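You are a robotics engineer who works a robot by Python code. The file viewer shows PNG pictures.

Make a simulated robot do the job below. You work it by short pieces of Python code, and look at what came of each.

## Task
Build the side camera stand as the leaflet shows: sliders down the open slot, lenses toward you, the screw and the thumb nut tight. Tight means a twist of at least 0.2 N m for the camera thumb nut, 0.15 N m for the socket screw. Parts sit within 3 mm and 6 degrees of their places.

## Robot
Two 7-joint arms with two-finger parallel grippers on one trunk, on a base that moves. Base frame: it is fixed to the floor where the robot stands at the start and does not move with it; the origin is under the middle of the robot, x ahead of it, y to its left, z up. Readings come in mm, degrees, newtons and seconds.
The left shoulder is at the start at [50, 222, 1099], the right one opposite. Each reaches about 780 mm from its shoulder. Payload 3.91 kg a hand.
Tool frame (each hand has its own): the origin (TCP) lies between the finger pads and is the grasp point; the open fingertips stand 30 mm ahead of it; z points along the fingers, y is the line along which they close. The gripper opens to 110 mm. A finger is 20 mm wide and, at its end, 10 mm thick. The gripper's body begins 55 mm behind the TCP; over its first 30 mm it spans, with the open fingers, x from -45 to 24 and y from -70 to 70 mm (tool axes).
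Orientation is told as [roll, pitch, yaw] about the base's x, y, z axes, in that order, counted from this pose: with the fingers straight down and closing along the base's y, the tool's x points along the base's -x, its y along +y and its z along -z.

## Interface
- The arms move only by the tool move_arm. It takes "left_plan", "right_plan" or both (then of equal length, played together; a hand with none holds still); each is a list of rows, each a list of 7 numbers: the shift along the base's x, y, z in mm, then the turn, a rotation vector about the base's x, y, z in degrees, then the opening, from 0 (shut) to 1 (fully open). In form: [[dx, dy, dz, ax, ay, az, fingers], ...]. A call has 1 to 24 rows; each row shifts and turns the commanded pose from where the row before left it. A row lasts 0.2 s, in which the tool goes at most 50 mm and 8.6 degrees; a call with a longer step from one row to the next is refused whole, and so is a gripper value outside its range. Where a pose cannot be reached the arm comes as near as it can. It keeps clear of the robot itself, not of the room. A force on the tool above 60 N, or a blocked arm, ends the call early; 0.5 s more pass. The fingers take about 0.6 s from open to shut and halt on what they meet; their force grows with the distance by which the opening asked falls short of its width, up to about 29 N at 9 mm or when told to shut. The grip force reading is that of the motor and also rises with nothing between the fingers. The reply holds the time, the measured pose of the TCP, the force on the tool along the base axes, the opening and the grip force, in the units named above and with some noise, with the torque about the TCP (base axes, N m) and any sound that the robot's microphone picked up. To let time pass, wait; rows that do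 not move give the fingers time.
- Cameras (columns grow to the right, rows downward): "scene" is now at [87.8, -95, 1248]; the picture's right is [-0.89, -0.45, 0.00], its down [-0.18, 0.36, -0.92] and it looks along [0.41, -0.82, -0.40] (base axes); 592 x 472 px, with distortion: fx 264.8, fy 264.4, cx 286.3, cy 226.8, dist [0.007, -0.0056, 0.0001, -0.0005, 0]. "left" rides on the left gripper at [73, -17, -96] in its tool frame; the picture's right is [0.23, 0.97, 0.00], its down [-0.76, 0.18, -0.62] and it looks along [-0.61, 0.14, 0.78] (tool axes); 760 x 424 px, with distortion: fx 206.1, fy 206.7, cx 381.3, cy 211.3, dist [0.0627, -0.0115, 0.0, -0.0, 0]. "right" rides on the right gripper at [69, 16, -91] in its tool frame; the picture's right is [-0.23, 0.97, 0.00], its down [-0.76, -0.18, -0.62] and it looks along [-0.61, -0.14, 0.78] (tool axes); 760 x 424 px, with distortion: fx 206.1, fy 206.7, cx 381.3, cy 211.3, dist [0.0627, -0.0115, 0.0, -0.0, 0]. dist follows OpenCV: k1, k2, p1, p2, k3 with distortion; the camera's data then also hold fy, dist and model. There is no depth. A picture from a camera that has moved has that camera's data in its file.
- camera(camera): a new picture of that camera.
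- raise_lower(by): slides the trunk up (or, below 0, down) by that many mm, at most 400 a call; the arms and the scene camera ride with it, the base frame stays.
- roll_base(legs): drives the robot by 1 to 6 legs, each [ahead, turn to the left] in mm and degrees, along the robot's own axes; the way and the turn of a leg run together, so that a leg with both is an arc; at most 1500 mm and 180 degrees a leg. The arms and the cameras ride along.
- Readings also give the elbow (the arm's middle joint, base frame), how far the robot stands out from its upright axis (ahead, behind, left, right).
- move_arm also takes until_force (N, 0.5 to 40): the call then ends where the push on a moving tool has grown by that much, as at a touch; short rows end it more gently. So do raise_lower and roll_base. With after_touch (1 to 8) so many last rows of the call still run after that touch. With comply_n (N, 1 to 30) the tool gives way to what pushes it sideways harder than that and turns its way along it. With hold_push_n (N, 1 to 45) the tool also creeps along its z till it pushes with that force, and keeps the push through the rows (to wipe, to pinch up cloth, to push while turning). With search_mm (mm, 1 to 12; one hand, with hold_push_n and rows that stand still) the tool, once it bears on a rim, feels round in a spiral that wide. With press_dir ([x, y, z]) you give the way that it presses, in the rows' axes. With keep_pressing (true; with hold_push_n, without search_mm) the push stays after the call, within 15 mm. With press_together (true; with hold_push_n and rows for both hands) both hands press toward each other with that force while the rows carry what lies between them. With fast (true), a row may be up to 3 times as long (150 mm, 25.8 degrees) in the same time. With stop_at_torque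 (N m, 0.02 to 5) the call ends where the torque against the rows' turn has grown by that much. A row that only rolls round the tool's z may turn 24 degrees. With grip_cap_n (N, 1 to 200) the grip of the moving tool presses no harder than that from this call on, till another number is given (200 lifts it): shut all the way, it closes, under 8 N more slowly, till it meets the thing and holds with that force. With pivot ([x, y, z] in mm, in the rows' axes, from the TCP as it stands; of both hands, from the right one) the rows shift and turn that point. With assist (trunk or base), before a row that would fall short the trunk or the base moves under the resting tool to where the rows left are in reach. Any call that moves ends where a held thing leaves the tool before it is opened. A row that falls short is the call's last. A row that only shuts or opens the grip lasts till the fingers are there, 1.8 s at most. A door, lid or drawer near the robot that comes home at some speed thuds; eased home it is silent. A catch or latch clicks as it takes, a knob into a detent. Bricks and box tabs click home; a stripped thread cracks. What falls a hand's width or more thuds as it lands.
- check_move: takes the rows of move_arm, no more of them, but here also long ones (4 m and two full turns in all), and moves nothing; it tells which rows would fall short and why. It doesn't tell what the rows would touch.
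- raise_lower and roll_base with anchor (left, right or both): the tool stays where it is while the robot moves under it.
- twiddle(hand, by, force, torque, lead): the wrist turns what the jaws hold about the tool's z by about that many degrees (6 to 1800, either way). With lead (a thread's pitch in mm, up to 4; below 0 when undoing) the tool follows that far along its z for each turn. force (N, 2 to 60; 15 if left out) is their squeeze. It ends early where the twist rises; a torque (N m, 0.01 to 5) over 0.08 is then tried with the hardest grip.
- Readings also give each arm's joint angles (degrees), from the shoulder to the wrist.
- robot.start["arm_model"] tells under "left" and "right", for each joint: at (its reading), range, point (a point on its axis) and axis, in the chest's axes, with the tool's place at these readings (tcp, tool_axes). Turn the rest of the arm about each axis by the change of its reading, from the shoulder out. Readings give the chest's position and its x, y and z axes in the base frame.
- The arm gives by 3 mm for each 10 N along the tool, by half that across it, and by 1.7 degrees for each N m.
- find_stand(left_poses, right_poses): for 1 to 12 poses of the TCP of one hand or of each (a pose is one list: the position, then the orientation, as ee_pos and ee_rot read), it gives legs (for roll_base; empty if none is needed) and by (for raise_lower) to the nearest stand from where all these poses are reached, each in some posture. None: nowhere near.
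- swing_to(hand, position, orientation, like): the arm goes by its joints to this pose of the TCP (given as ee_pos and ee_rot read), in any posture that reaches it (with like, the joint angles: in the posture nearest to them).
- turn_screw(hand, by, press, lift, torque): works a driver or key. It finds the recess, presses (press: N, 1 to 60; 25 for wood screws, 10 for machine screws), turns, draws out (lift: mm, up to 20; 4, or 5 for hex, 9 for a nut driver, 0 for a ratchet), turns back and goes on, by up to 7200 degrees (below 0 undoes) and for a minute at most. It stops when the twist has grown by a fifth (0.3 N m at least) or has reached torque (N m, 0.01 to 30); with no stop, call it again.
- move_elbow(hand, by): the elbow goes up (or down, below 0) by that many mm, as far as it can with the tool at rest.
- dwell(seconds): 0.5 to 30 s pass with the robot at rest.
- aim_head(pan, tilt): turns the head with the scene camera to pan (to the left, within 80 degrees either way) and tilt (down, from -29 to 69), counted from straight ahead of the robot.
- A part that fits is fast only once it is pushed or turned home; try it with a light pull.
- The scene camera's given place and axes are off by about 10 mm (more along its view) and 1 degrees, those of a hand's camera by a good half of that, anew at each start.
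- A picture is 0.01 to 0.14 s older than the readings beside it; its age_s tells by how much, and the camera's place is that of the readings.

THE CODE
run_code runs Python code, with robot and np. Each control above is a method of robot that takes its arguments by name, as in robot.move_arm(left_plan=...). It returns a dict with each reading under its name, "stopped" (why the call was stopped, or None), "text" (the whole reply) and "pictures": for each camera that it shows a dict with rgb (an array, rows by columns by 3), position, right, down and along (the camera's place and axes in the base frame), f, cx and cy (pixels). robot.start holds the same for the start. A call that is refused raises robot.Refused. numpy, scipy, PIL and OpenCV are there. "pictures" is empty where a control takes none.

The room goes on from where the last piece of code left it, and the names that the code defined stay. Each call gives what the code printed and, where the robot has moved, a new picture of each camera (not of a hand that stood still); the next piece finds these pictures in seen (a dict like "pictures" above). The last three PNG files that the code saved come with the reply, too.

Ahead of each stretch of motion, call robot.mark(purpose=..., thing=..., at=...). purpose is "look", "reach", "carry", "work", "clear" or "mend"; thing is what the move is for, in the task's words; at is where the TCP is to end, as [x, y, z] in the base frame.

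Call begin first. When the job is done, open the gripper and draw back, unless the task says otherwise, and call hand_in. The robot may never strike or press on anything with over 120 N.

Request:
begin()

```text
The code runs in /workdir/runs/start0.
time: 0.0
left_ee_pos: [403.2, -13.9, 1175.6]
left_ee_rot: [0.1, 0.0, -0.1]
left_wrist_force: [-0.5, 0.5, -0.2]
left_moment: [0.0, -0.01, 0.02]
left_finger_gap: 110.1
left_grasp_force: 0.1
left_joint angles: [116.7, 4.8, -73.5, 70.2, 110.8, -115.2, 74.0]
left_elbow: [313.8, 226.4, 1238.6]
right_ee_pos: [277.7, -372.8, 1167.4]
right_ee_rot: [0.0, 0.0, 0.1]
right_wrist_force: [-0.2, -0.3, 0.3]
right_moment: [0.01, 0.0, 0.03]
right_finger_gap: 110.1
right_grasp_force: 0.0
right_joint angles: [14.2, 118.9, 18.8, 108.2, 129.8, -109.5, 26.5]
right_elbow: [33.2, -484.1, 1251.8]
trunk travel left (down, up): [-341.0, 142.0]
robot x, y, heading: [2.9, -1.4, 0.0]
stands out: [448.0, 293.0, 296.0, 552.0]
chest position: [-0.5, -0.2, 1098.9]
chest axes: [[1.0, 0.0, 0.0], [0.0, 1.0, 0.0], [0.0, 0.0, 1.0]]
head pan, tilt: [-63.3, 23.7]
at 0 s; pictures: scene, right, left
```

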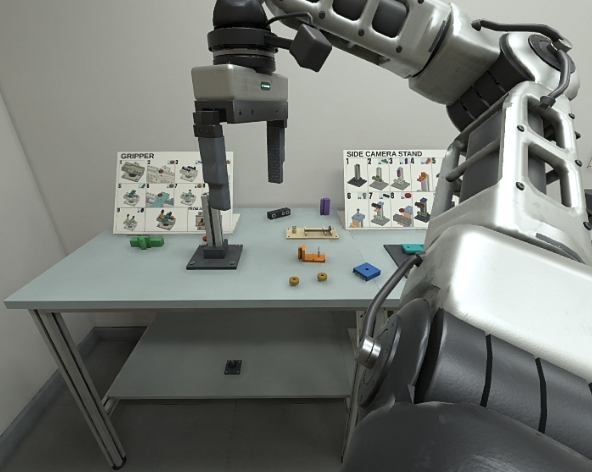

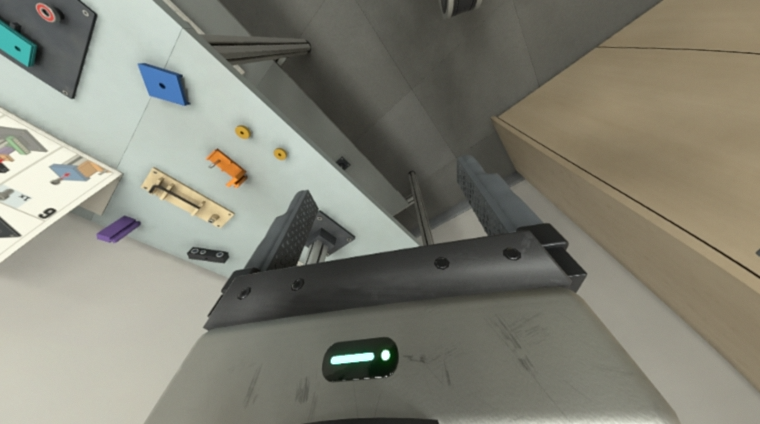

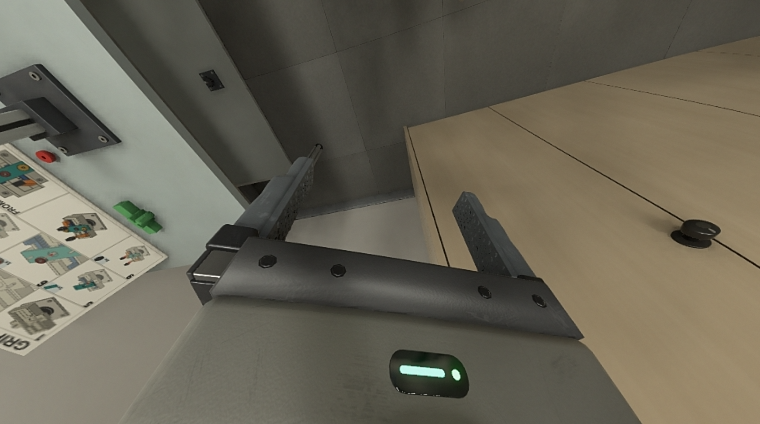

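```python
import numpy as np, cv2
from PIL import Image
print(robot.start.keys())
for k,v in robot.start['pictures'].items():
    print(k,{a:(b if a!='rgb' else b.shape) for a,b in v.items()})
print(robot.start['arm_model'])
def zoom(p,box,s,name):
    x0,y0,x1,y1=box
    im=Image.fromarray(p['rgb'] if isinstance(p,dict) else p).crop(box).resize((int((x1-x0)*s),int((y1-y0)*s)),Image.LANCZOS)
    im.save(name)
P=robot.start['pictures']
zoom(P['scene'],(90,130,450,320),4,'a.png')
zoom(P['right'],(0,0,380,300),3,'b.png')
```

```text
dict_keys(['stopped', 'text', 'time', 'left_ee_pos', 'left_ee_rot', 'left_wrist_force', 'left_moment', 'left_finger_gap', 'left_grasp_force', 'left_joint angles', 'left_elbow', 'right_ee_pos', 'right_ee_rot', 'right_wrist_force', 'right_moment', 'right_finger_gap', 'right_grasp_force', 'right_joint angles', 'right_elbow', 'trunk travel left (down, up)', 'robot x, y, heading', 'stands out', 'chest position', 'chest axes', 'head pan, tilt', 'pictures', 'arm_model'])
scene {'position': array([  87.8,  -95. , 1248. ]), 'right': array([-0.8933, -0.4494,  0.    ]), 'down': array([-0.1806,  0.359 , -0.9157]), 'along': array([ 0.4115, -0.818 , -0.4018]), 'f': 264.8, 'cx': 286.3, 'cy': 226.8, 'fy': 264.4, 'dist': array([ 0.007 , -0.0056,  0.0001, -0.0005,  0.    ]), 'model': 'radial', 'age_s': 0.039, 'rgb': (472, 592, 3)}
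right {'position': array([ 207.7, -357.4, 1257.8]), 'right': array([ 2.262e-01,  9.740e-01, -4.000e-04]), 'down': array([ 0.7609, -0.1764,  0.6244]), 'along': array([ 0.6081, -0.1416, -0.7812]), 'f': 206.1, 'cx': 381.3, 'cy': 211.3, 'fy': 206.7, 'dist': array([ 0.0627, -0.0115,  0.    , -0.    ,  0.    ]), 'model': 'radial', 'age_s': 0.042, 'rgb': (424, 760, 3)}
left {'position': array([ 329.4,  -30.8, 1273.5]), 'right': array([-2.275e-01,  9.738e-01,  8.000e-04]), 'down': array([0.7608, 0.1772, 0.6243]), 'along': array([ 0.6078,  0.1426, -0.7812]), 'f': 206.1, 'cx': 381.3, 'cy': 211.3, 'fy': 206.7, 'dist': array([ 0.0627, -0.0115,  0.    , -0.    ,  0.    ]), 'model': 'radial', 'age_s': 0.041, 'rgb': (424, 760, 3)}
{'left': {'at': [116.65, 4.83, -73.46, 70.25, 110.8, -115.17, 74.03], 'range': [[-66.0, 170.0], [-23.0, 147.0], [-147.0, 147.0], [2.0, 144.0], [-164.0, 164.0], [-115.0, 115.0], [-172.0, 172.0]], 'point': [[50.0, 157.8, 0.0], [50.0, 222.2, 0.0], [129.5, 229.8, 39.9], [313.9, 228.2, 138.8], [354.0, 156.0, 184.4], [402.7, -14.5, 267.6], [402.7, -14.4, 212.6]], 'axis': [[0.0, -1.0, 0.0], [-0.4486, 0.0, 0.8937], [-0.8906, -0.0842, -0.447], [0.4514, -0.2836, -0.846], [-0.2487, 0.8705, -0.4246], [-0.9614, -0.2752, -0.001], [-0.0007, -0.001, 1.0]], 'slides': [False, False, False, False, False, False, False], 'tcp': [402.8, -14.3, 77.6], 'tool_axes': [[-1.0, -0.0001, -0.0007], [-0.0001, 1.0, 0.001], [0.0007, 0.001, -1.0]]}, 'right': {'at': [14.24, 118.92, 18.79, 108.24, 129.8, -109.52, 26.54], 'range': [[-66.0, 170.0], [-23.0, 147.0], [-147.0, 147.0], [2.0, 144.0], [-164.0, 164.0], [-115.0, 115.0], [-172.0, 172.0]], 'point': [[50.0, -157.8, 0.0], [50.0, -222.2, 0.0], [39.4, -300.4, 41.8], [31.6, -479.6, 149.6], [112.3, -456.4, 192.5], [277.3, -373.8, 257.9], [277.4, -373.8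, 202.9]], 'axis': [[0.0, -1.0, 0.0], [-0.9693, 0.0, -0.2461], [-0.119, -0.8753, 0.4687], [-0.5161, 0.4578, 0.7239], [0.8428, 0.4219, 0.3341], [0.4475, -0.8943, 0.0003], [0.0001, -0.0003, -1.0]], 'slides': [False, False, False, False, False, False, False], 'tcp': [277.4, -373.8, 67.9], 'tool_axes': [[-1.0, -0.0008, -0.0001], [-0.0008, 1.0, -0.0003], [0.0001, -0.0003, -1.0]]}}
at 0 s; pictures: a.png, b.png
```

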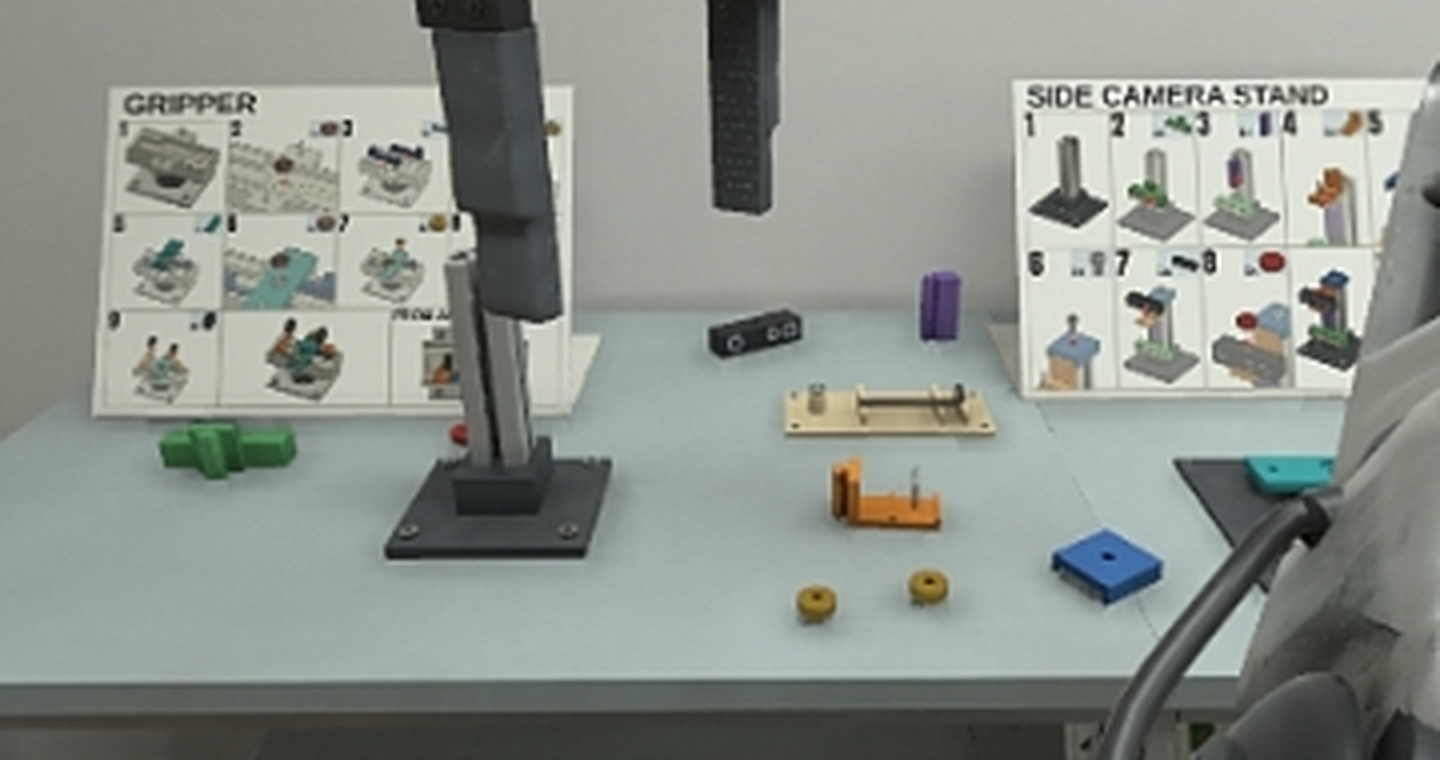

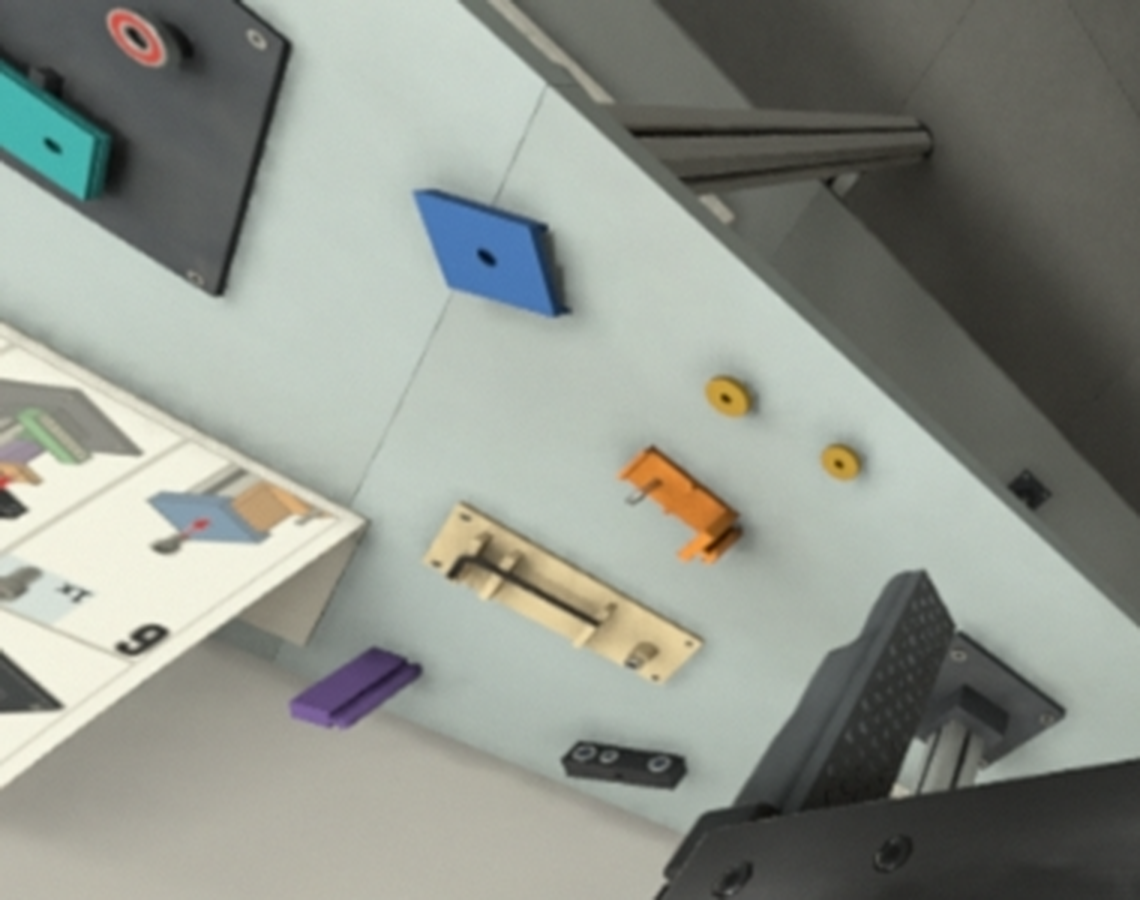

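```python
def Kof(p): return np.array([[p['f'],0,p['cx']],[0,p.get('fy',p['f']),p['cy']],[0,0,1.]])
def Rof(p): return np.array([p['right'],p['down'],p['along']],float).T
def ray(p,u,v):
    x=cv2.undistortPointsIter(np.array([[[u,v]]],float),Kof(p),np.array(p['dist'],float),None,None,(3,50,1e-9))[0,0]
    d=Rof(p)@np.array([x[0],x[1],1.]); return np.array(p['position'],float),d/np.linalg.norm(d)
def onz(p,u,v,z):
    o,d=ray(p,u,v); return o+d*(z-o[2])/d[2]
def proj(p,X):
    X=np.atleast_2d(np.array(X,float)); c=(X-np.array(p['position']))@Rof(p)
    return cv2.projectPoints(c,np.zeros(3),np.zeros(3),Kof(p),np.array(p['dist'],float))[0][:,0]
def tri(*obs):
    A=np.zeros((3,3));b=np.zeros(3);rs=[]
    for p,u,v in obs:
        o,d=ray(p,u,v);M=np.eye(3)-np.outer(d,d);A+=M;b+=M@o;rs.append((o,d))
    X=np.linalg.solve(A,b)
    return X,[round(float(np.linalg.norm(np.cross(X-o,d))),1) for o,d in rs]
np.set_printoptions(precision=1,suppress=True)
S,R,L=P['scene'],P['right'],P['left']
print('blue hole',tri((S,90+1108/4,130+556/4),(R,486/3,257/3)))
print('nut1',tri((S,90+929/4,130+580/4),(R,726/3,398/3)))
print('nut2',tri((S,90+817/4,130+597/4),(R,839/3,464/3)))
print('red',tri((S,90+461/4,130+433/4),(L,46,156)))
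print('green',tri((S,90+225/4,130+445/4),(L,138,217)))
for z in (850,):
  for n,(u,v) in dict(fl=(4,302),fr=(400,299),bl=(125,213),br=(340,208)).items(): print(n,onz(S,u,v,z))
for n,(u,v) in dict(c=(408,127),c2=(759,36),c3=(420,200)).items(): print(n,onz(L,u,v,0))
for n,(u,v) in dict(c=(495,117),c2=(660,2),c3=(520,175)).items(): print(n,onz(R,u,v,0))
```

```text
blue hole (array([ 177. , -720. ,  860.1]), [13.1, 13.1])
nut1 (array([ 269.2, -638.8,  864.9]), [9.0, 9.0])
nut2 (array([ 324., -595.,  863.]), [6.2, 6.2])
red (array([ 681.9, -670.5,  850.1]), [13.3, 13.3])
green (array([ 811.5, -552.1,  863.9]), [12.7, 12.7])
fl [ 876.1 -238.1  850. ]
fr [  75.  -652.6  850. ]
bl [1170.9 -728.6  850. ]
br [  375.3 -1199.9   850. ]
c [664.4 210.7  -0. ]
c2 [ -48.5 1630.7    0. ]
c3 [1147.6  461.9    0. ]
c [673.2 188.6   0. ]
c2 [373.3 783.3   0. ]
c3 [1094.4  389.1    0. ]
at 0 s; pictures: none, as the robot has not moved
```

```python
th=np.radians(-62.7); V=np.array([np.cos(th),np.sin(th),0]);U=np.array([-np.sin(th),np.cos(th),0]);Z=np.array([0,0,1.])
def T(X): X=np.array(X,float);return np.array([X@V,X@U,X[2]])
for n,(u,v) in dict(plFL=(386,556),plFR=(587,556),plBR=(611,464),cam=(755,345),purp=(938,338),trayL=(785,435),trayR=(997,435),orange=(890,525),blue=(1108,580),green=(228,465),leafL=(1026,397),gripL=(93,415),gripR=(572,415)).items():
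    print(n,T(onz(S,90+u/4,130+v/4,850)))
o,d=ray(S,90+460/4,130+262/4)
for vv in (770,790,810): print(T(o+d*(vv-o@V)/(d@V)))
for n,(u,v) in dict(legFL=(119,467),legBL=(108,412),legFR=(345,462),corner=(95,340)).items(): print(n,T(onz(S,u,v,0)))
print(T(tri((S,233,368),(L,211,81))[0]),T(tri((S,233,368),(R,343,163))[0]))
for z in (200,250,300):print(T(onz(S,106,396,z)))
```

```text
plFL [746.3 301.4 850. ]
plFR [744.7 163.8 850. ]
plBR [879.6 166.3 850. ]
cam [1140.2   55.   850. ]
purp [1158.3 -136.1  850. ]
trayL [930.6  26.2 850. ]
trayR [ 928.8 -153.5  850. ]
orange [783.3 -48.  850. ]
blue [ 712.1 -184.9  850. ]
green [881.3 472.  850. ]
leafL [1007.  -195.3  850. ]
gripL [977.1 634.7 850. ]
gripR [972.5 213.7 850. ]
[ 770.   232.5 1052. ]
[ 790.   238.7 1045.9]
[ 810.   244.8 1039.9]
legFL [689.1 667.    0. ]
legBL [893.7 830.8   0. ]
legFR [ 696.5 -199.2    0. ]
corner [1308.1 1155.8    0. ]
[858.6 241.  305.6] [827.6 229.5 359.6]
[832.7 748.3 200. ]
[798.9 714.3 250. ]
[765.1 680.2 300. ]
at 0 s; pictures: none, as the robot has not moved
```

```python
from scipy.spatial.transform import Rotation as Rot
R0=np.diag([-1.,1,-1])
def rot_of(rpy): return Rot.from_euler('xyz',rpy,degrees=True).as_matrix()@R0
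def rpy_of(Rm): return Rot.from_matrix(Rm@R0.T).as_euler('xyz',degrees=True)
def B(t): return V*t[0]+U*t[1]+Z*t[2]
print(onz(R,445,15,30),onz(R,478,8,30))
for pit in (0,-30,-45,-60,-80):
    r=robot.find_stand(right_poses=[list(B([1158,-136,900]))+[0,pit,-62.7]])
    print(pit,r)
zoom(R,(400,0,520,60),6,'a.png')
zoom(L,(0,40,260,360),3.5,'b.png')
```

```text
[194.  -78.8  30. ] [206.5  53.6  30. ]
0 {'stopped': None, 'text': 'legs: None\nby: None', 'legs': None, 'by': None, 'pictures': {}}
-30 {'stopped': None, 'text': 'legs: [[0.0, -45.0], [424.3, 0.0], [0.0, 45.0]]\nby: 0.0', 'legs': [[0.0, -45.0], [424.3, 0.0], [0.0, 45.0]], 'by': 0.0, 'pictures': {}}
-45 {'stopped': None, 'text': 'legs: [[0.0, -53.1], [375.0, 0.0], [0.0, 53.1]]\nby: 0.0', 'legs': [[0.0, -53.1], [375.0, 0.0], [0.0, 53.1]], 'by': 0.0, 'pictures': {}}
-60 {'stopped': None, 'text': 'legs: [[0.0, -63.4], [335.4, 0.0], [0.0, 63.4]]\nby: 0.0', 'legs': [[0.0, -63.4], [335.4, 0.0], [0.0, 63.4]], 'by': 0.0, 'pictures': {}}
-80 {'stopped': None, 'text': 'legs: [[0.0, -63.4], [335.4, 0.0], [0.0, 63.4]]\nby: 0.0', 'legs': [[0.0, -63.4], [335.4, 0.0], [0.0, 63.4]], 'by': 0.0, 'pictures': {}}
at 0 s; pictures: scene, a.png, b.png
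```

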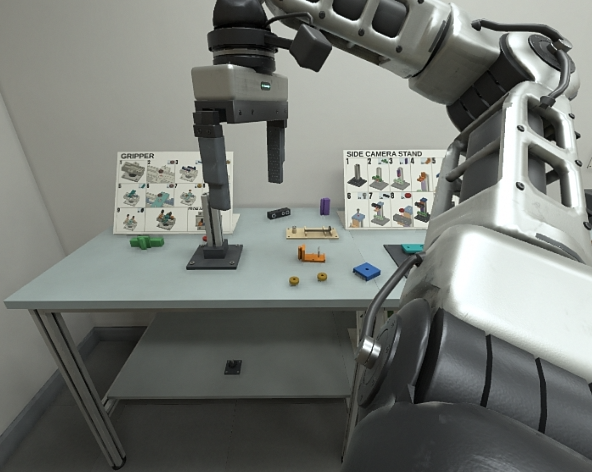

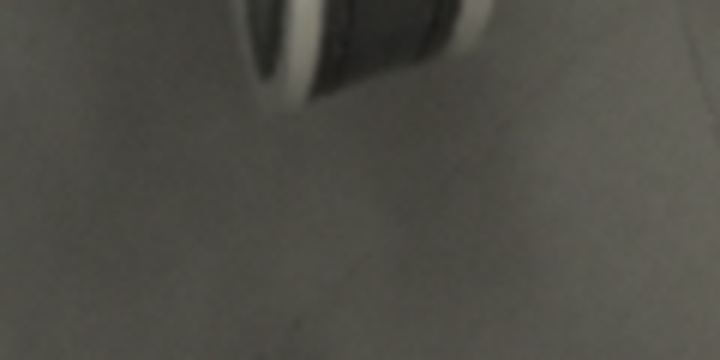

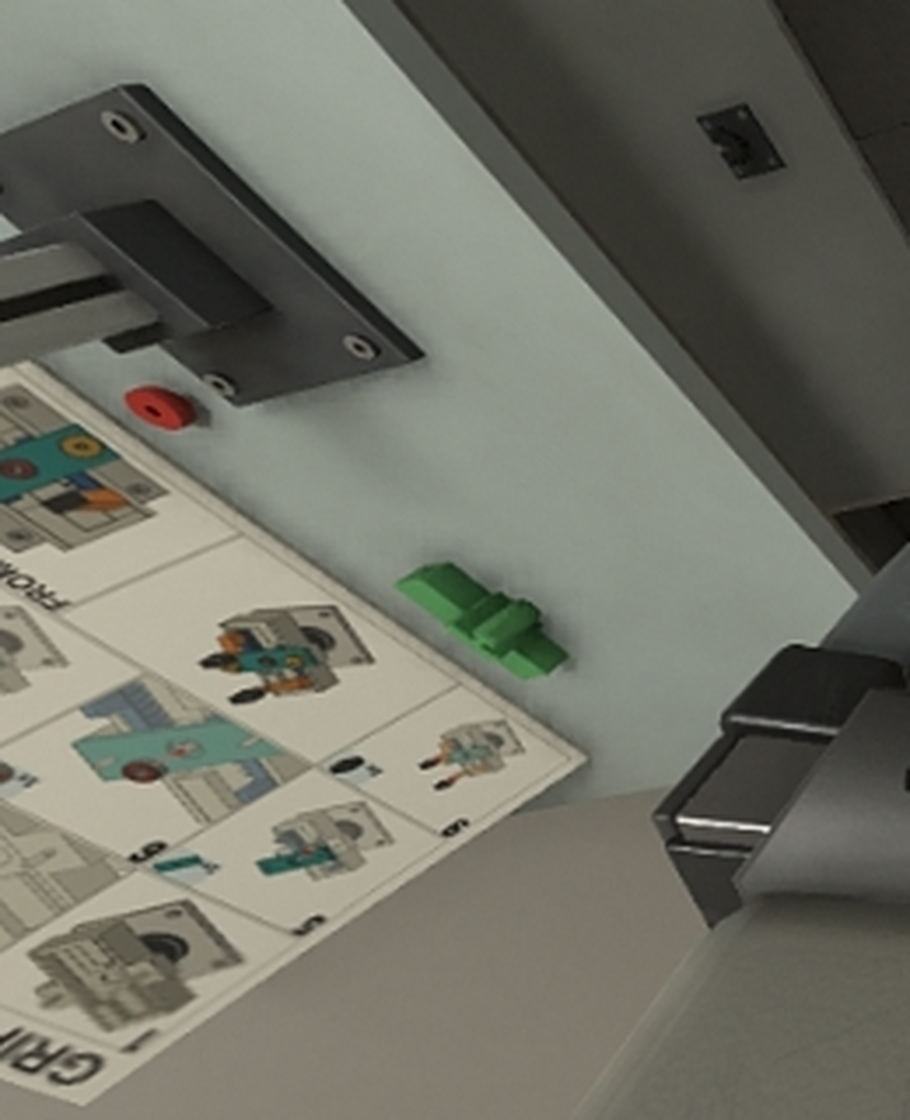

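```python
robot.mark(purpose="reach",thing="bench with the side camera stand parts",at=list(B([760,86,1175])))
r=robot.roll_base(legs=[[0,-31.0],[380,-31.7]])
print(r['text'])
r=robot.aim_head(pan=-15,tilt=35)
print(r['text'])
```

```text
time: 4.0
left_ee_pos: [427.9, -638.8, 1177.8]
left_ee_rot: [0.1, 0.0, -62.6]
left_wrist_force: [0.1, 0.7, -0.8]
left_moment: [-0.01, 0.0, 0.0]
left_finger_gap: 110.1
left_grasp_force: 0.1
left_joint angles: [116.7, 4.7, -73.4, 70.1, 110.8, -115.2, 74.0]
left_elbow: [601.7, -445.5, 1238.7]
right_ee_pos: [52.1, -692.6, 1167.6]
right_ee_rot: [0.0, 0.0, -62.5]
right_wrist_force: [0.0, -0.2, 0.7]
right_moment: [0.0, -0.01, 0.03]
right_finger_gap: 110.1
right_grasp_force: 0.0
right_joint angles: [14.0, 119.1, 18.9, 108.1, 129.9, -109.5, 26.4]
right_elbow: [-154.2, -522.6, 1250.9]
trunk travel left (down, up): [-341.0, 142.0]
robot x, y, heading: [258.7, -272.4, -62.5]
stands out: [447.0, 293.0, 296.0, 551.0]
chest position: [256.7, -273.6, 1099.3]
chest axes: [[0.4603, -0.8878, 0.0003], [0.8878, 0.4603, -0.0001], [-0.0001, 0.0003, 1.0]]
head pan, tilt: [-63.3, 23.7]
time: 5.6
left_ee_pos: [429.0, -638.5, 1176.1]
left_ee_rot: [0.1, 0.0, -62.6]
left_wrist_force: [-0.7, -0.4, -0.7]
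left_moment: [-0.01, 0.0, 0.01]
left_finger_gap: 110.1
left_grasp_force: 0.1
left_joint angles: [116.7, 4.7, -73.4, 70.1, 110.8, -115.2, 74.0]
left_elbow: [603.6, -446.3, 1235.7]
right_ee_pos: [53.2, -693.8, 1167.0]
right_ee_rot: [0.0, 0.0, -62.7]
right_wrist_force: [-0.2, 0.2, 0.0]
right_moment: [0.0, 0.03, -0.02]
right_finger_gap: 110.1
right_grasp_force: 0.1
right_joint angles: [14.1, 119.0, 18.9, 108.1, 129.8, -109.5, 26.4]
right_elbow: [-154.2, -522.6, 1250.9]
trunk travel left (down, up): [-341.0, 142.0]
robot x, y, heading: [259.0, -272.8, -62.5]
stands out: [448.0, 293.0, 296.0, 551.0]
chest position: [256.8, -274.5, 1098.4]
chest axes: [[0.46, -0.8879, 0.0], [0.8879, 0.46, 0.0], [0.0, 0.0, 1.0]]
head pan, tilt: [-15.0, 35.1]
at 6 s; pictures: scene, right, left
```

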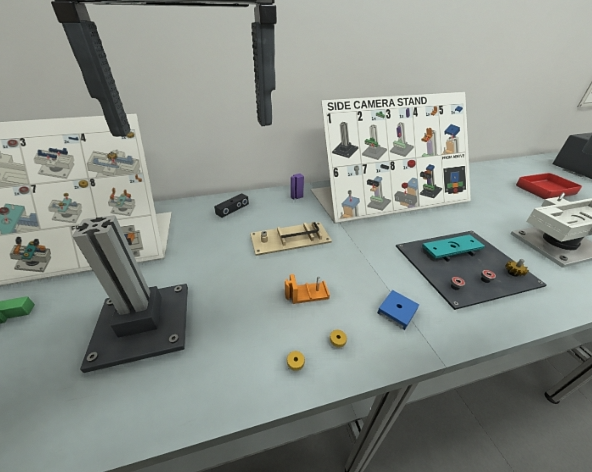

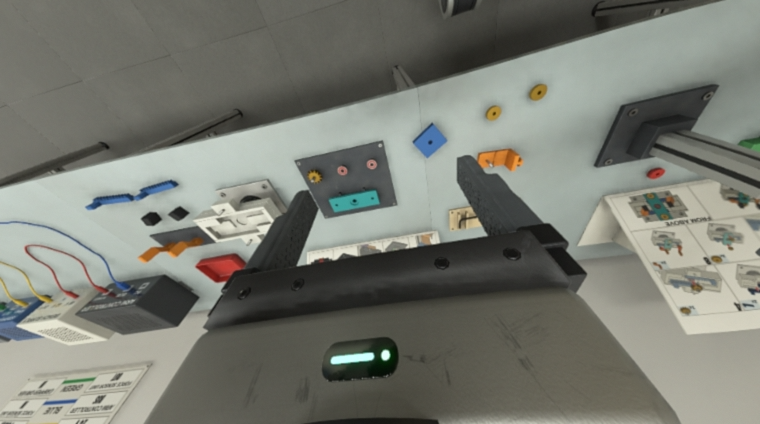

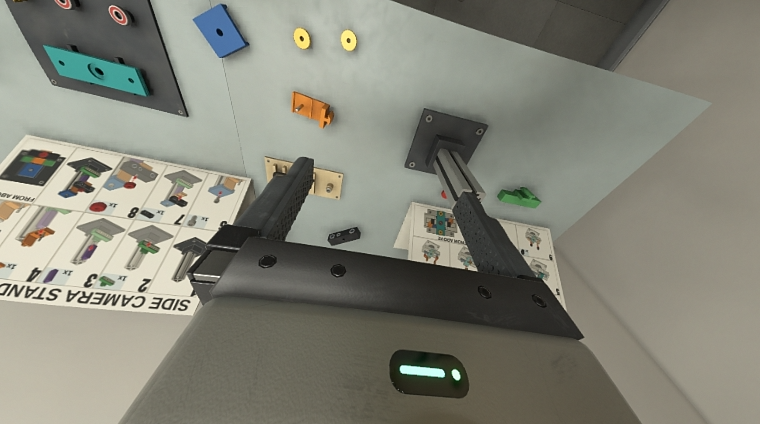

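```python
PICS={}
def grab(cam,n=6,name=None):
    ps=[robot.camera(camera=cam)['pictures'][cam] for i in range(n)]
    p=dict(ps[-1]); p['rgb']=np.clip(np.mean([q['rgb'].astype(float) for q in ps],0)+.5,0,255).astype(np.uint8)
    p['position']=np.mean([q['position'] for q in ps],0)
    Rm=Rot.from_matrix(np.array([Rof(q) for q in ps])).mean().as_matrix()
    p['right'],p['down'],p['along']=Rm.T
    p['cam']=cam
    if name: PICS[name]=p
    return p
S1=grab('scene',8,'S1');L1=grab('left',8,'L1');R1=grab('right',8,'R1')
print(robot.camera(camera='left').keys())
for i in range(3): print(robot.camera(camera='left')['pictures']['left']['position'])
zoom(S1,(315,85,480,228),8,'a.png')
zoom(S1,(50,200,210,380),6,'b.png')
Image.fromarray(L1['rgb']).crop((0,120,260,320)).rotate(180).resize((1430,1100),Image.LANCZOS).save('c.png')
```

```text
dict_keys(['stopped', 'text', 'taken', 'pictures'])
[ 380.6 -580.7 1272.8]
[ 380.6 -580.7 1272.8]
[ 380.6 -580.7 1272.8]
at 6 s; pictures: a.png, b.png, c.png
```

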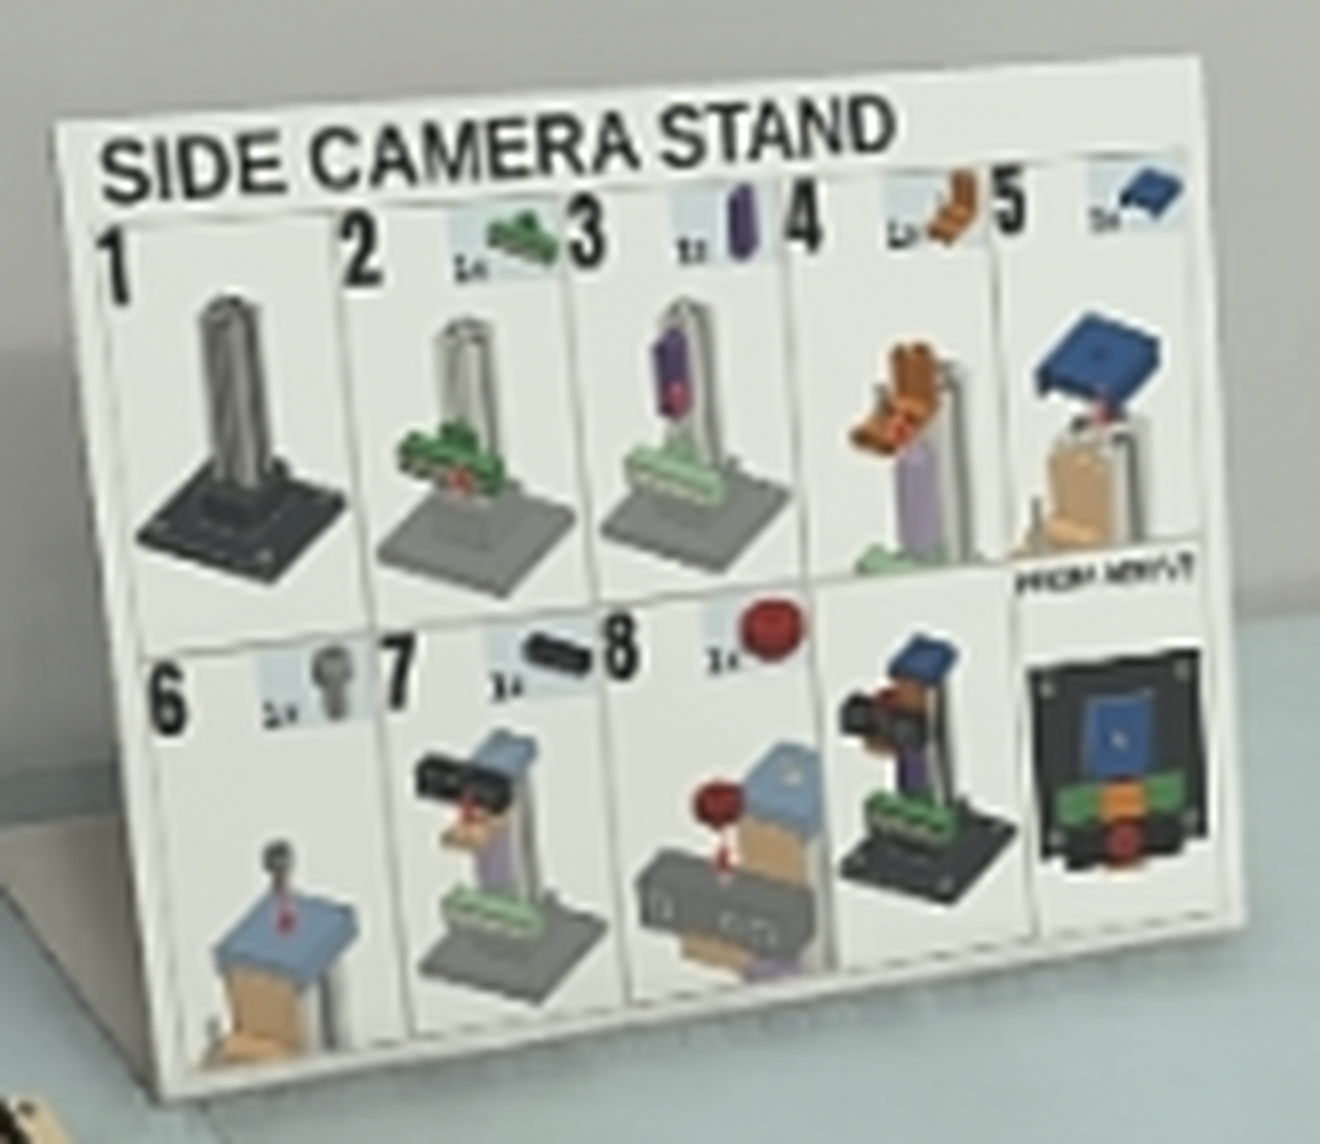

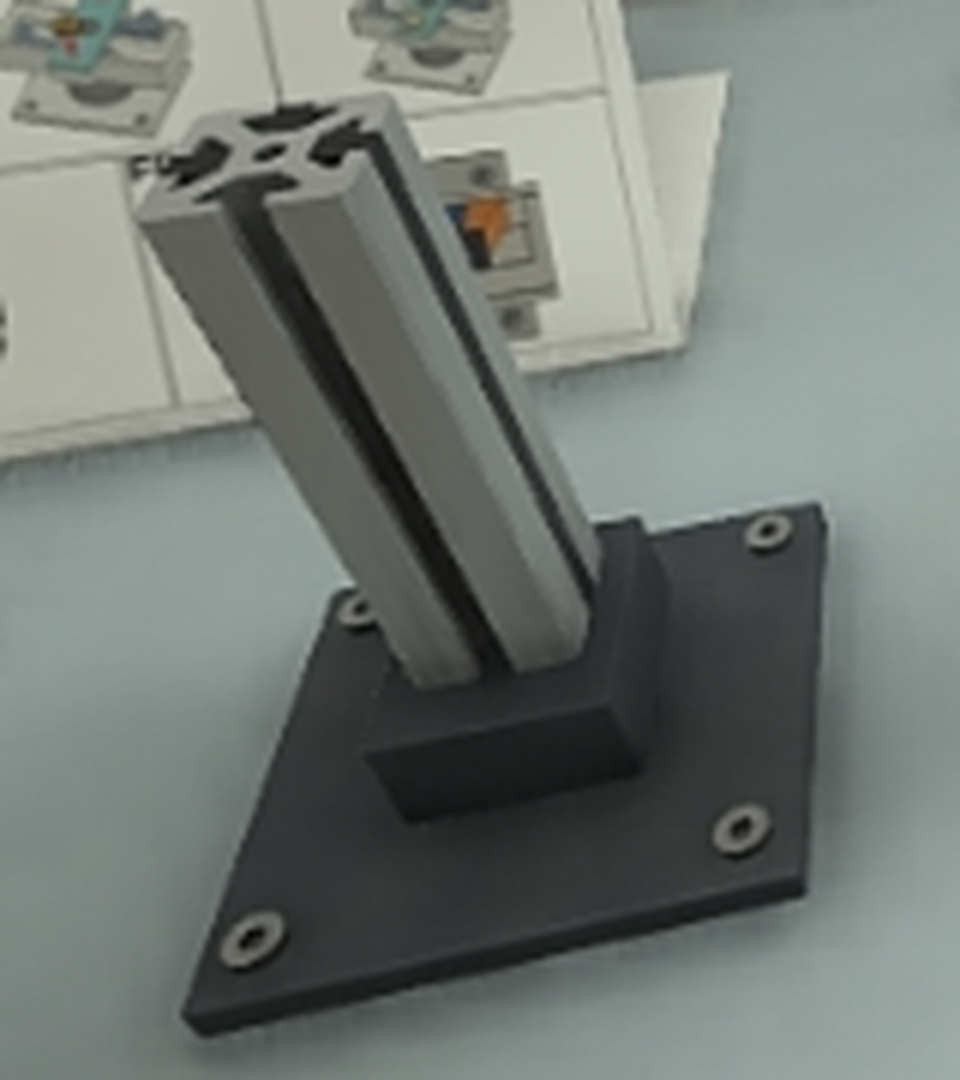

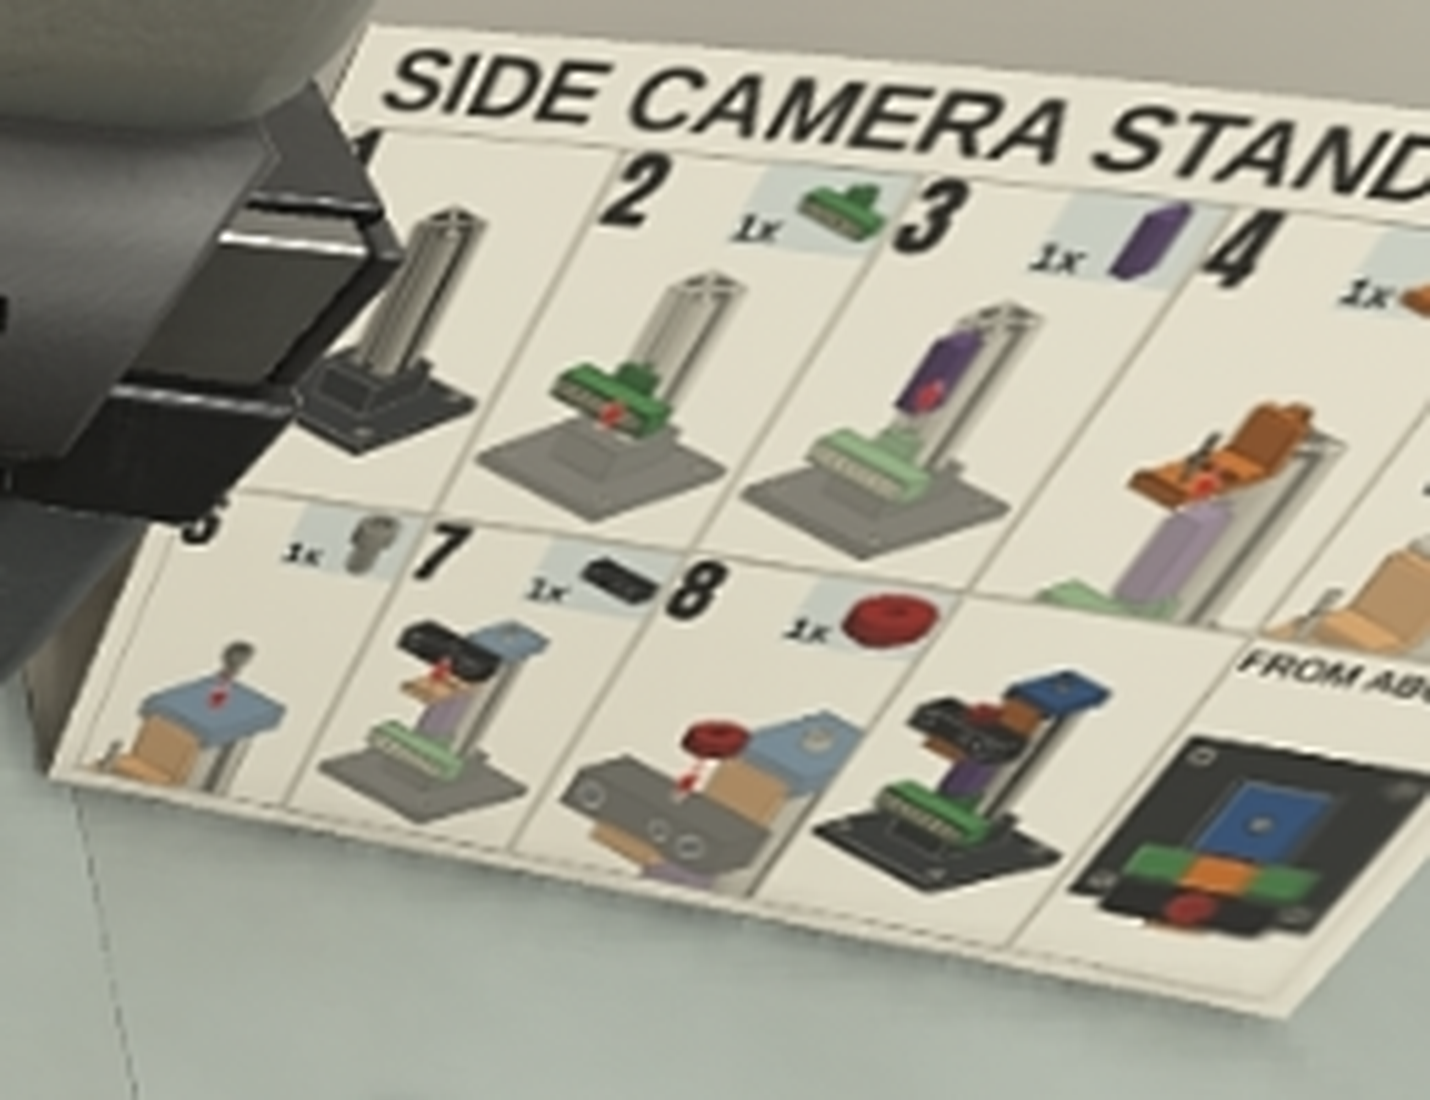

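```python
zoom(S1,(205,165,345,265),9,'a.png')
zoom(S1,(275,265,430,340),9,'b.png')
def tile(items,name,cols=2,size=600):
    ims=[]
    for it in items:
        p,c,h=it[:3]; rot=it[3] if len(it)>3 else 0
        a=p['rgb'] if isinstance(p,dict) else p
        ims.append(Image.fromarray(a).crop((int(c[0]-h),int(c[1]-h),int(c[0]+h),int(c[1]+h))).resize((size,size),Image.LANCZOS).rotate(rot))
    rows=(len(ims)+cols-1)//cols
    o=Image.new('RGB',(cols*size,rows*size))
    for i,im in enumerate(ims): o.paste(im,((i%cols)*size,(i//cols)*size))
    o.save(name)
tile([(L1,(520,197),30,180),(L1,(313,108),30,180),(L1,(222,32),34,180),(L1,(344,237),24,180),(R1,(498,160),30,180),(R1,(430,140),24,180)],'c.png',3,480)
```

```text
at 6 s; pictures: a.png, b.png, c.png
```

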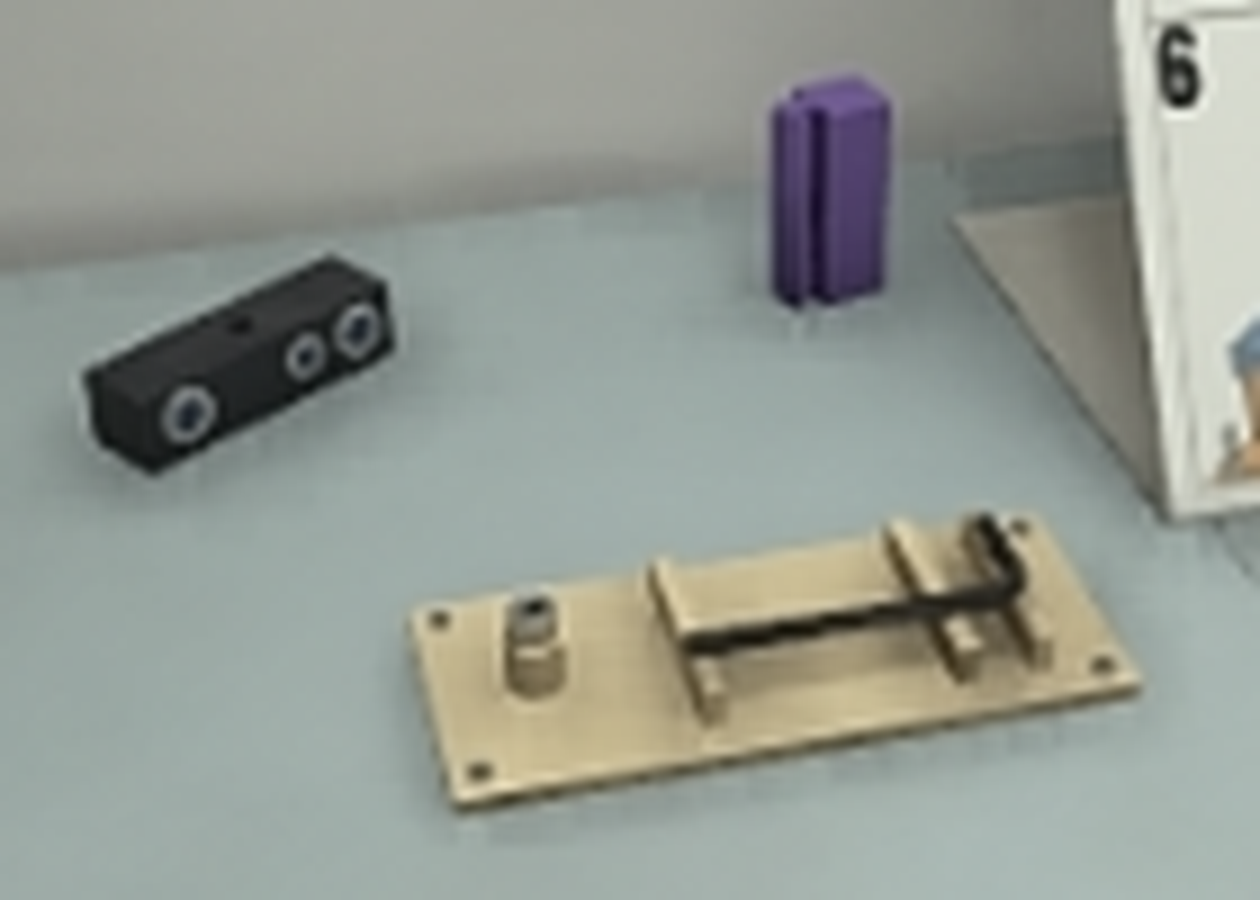

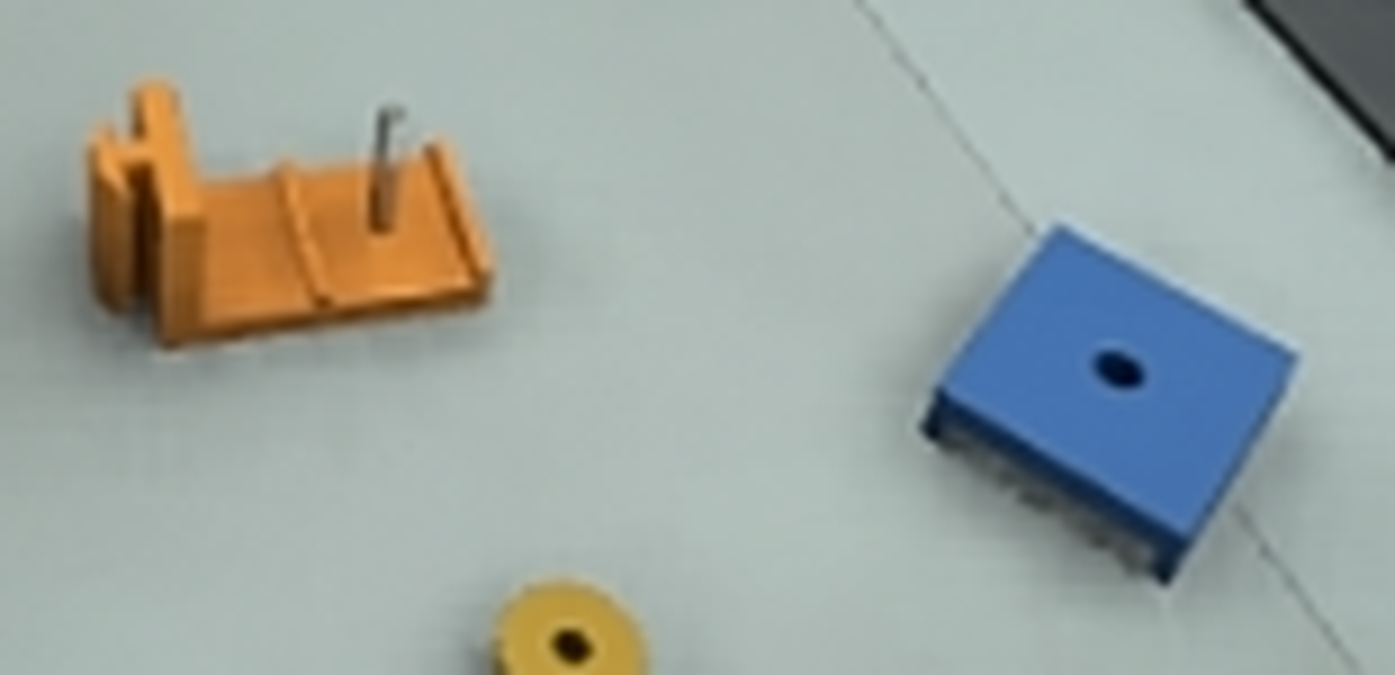

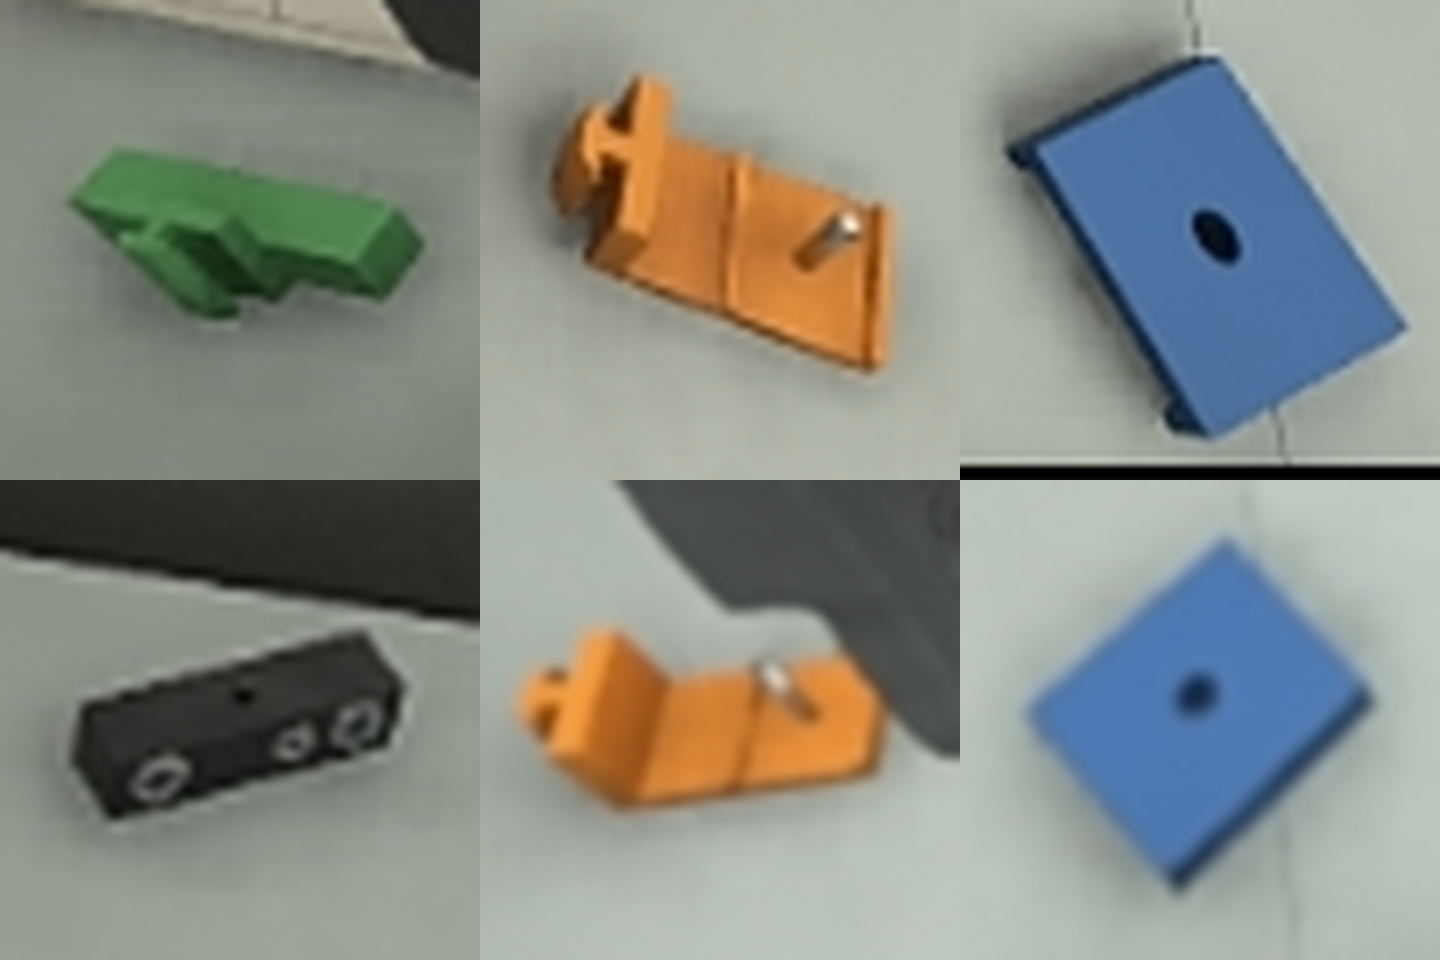

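```python
np.set_printoptions(precision=2,suppress=True)
for c,p in (('left',L1),('right',R1),('scene',S1)): print(c,seen[c]['position'],p['position'],seen[c]['along']*100,p['along']*100)
for c,p,rr in (('left',L1,r),('right',R1,r),('left',L,robot.start),('right',R,robot.start)):
    Rt=rot_of(rr[c+'_ee_rot']);print(c,Rt.T@(p['position']-rr[c+'_ee_pos']),(Rt.T@Rof(p)).T.ravel()*100, rr[c+'_ee_pos'],rr[c+'_ee_rot'])
print(robot.camera(camera='left')['text'])
print(robot.camera(camera='scene')['text'])
print(robot.check_move(left_plan=[[0,0,0,0,0,0,1]]))
```

```text
left [ 380.6 -580.7 1272.8] [ 380.6 -580.7 1272.8] [ 40.54 -47.51 -78.1 ] [ 40.54 -47.51 -78.1 ]
right [  34.8 -623.9 1259.4] [  34.8 -623.9 1259.4] [ 15.45 -60.37 -78.21] [ 15.45 -60.37 -78.21]
scene [ 296.9 -407.9 1227.5] [ 296.9 -407.9 1227.5] [ 17.51 -79.96 -57.44] [ 17.51 -79.96 -57.44]
left [ 73.59 -16.2  -96.73] [ 22.64  97.4    0.19 -76.06  17.8  -62.43 -60.84  13.99  78.12] [429.0, -638.5, 1176.1] [0.1, 0.0, -62.6]
right [ 70.55  15.71 -92.4 ] [-22.39  97.46   0.01 -76.22 -17.51 -62.32 -60.73 -13.96  78.21] [53.2, -693.8, 1167.0] [0.0, 0.0, -62.7]
left [ 73.77 -16.86 -97.93] [ 22.92  97.34   0.09 -76.05  17.96 -62.4  -60.76  14.23  78.14] [403.2, -13.9, 1175.6] [0.1, 0.0, -0.1]
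right [ 69.97  15.52 -90.4 ] [-22.79  97.36   0.04 -76.06 -17.77 -62.44 -60.79 -14.27  78.12] [277.7, -372.8, 1167.4] [0.0, 0.0, 0.1]
taken
taken
{'stopped': None, 'text': 'every row is in reach', 'every row is in reach': '', 'pictures': {}}
at 6 s; pictures: scene
```

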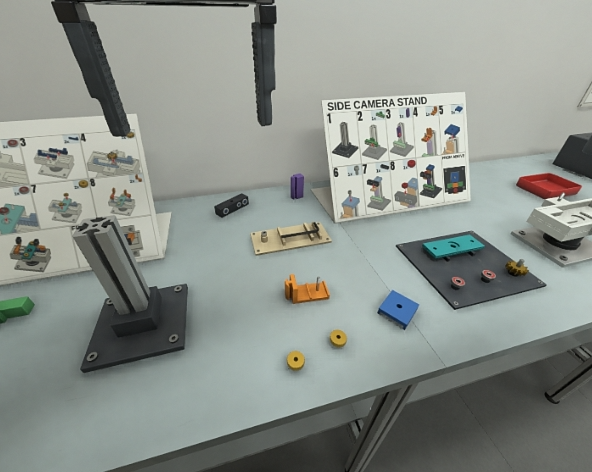

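```python
robot.mark(purpose="look",thing="green slider and post",at=list(r['left_ee_pos']))
r=robot.aim_head(pan=18,tilt=45)
S2=grab('scene',8,'S2')
print(S2['position'],S2['along'])
zoom(S2,(90,90,370,300),5,'a.png')
```

```text
[ 340.8 -374.5 1210.6] [ 0.5  -0.5  -0.71]
at 7 s; pictures: scene, a.png
```

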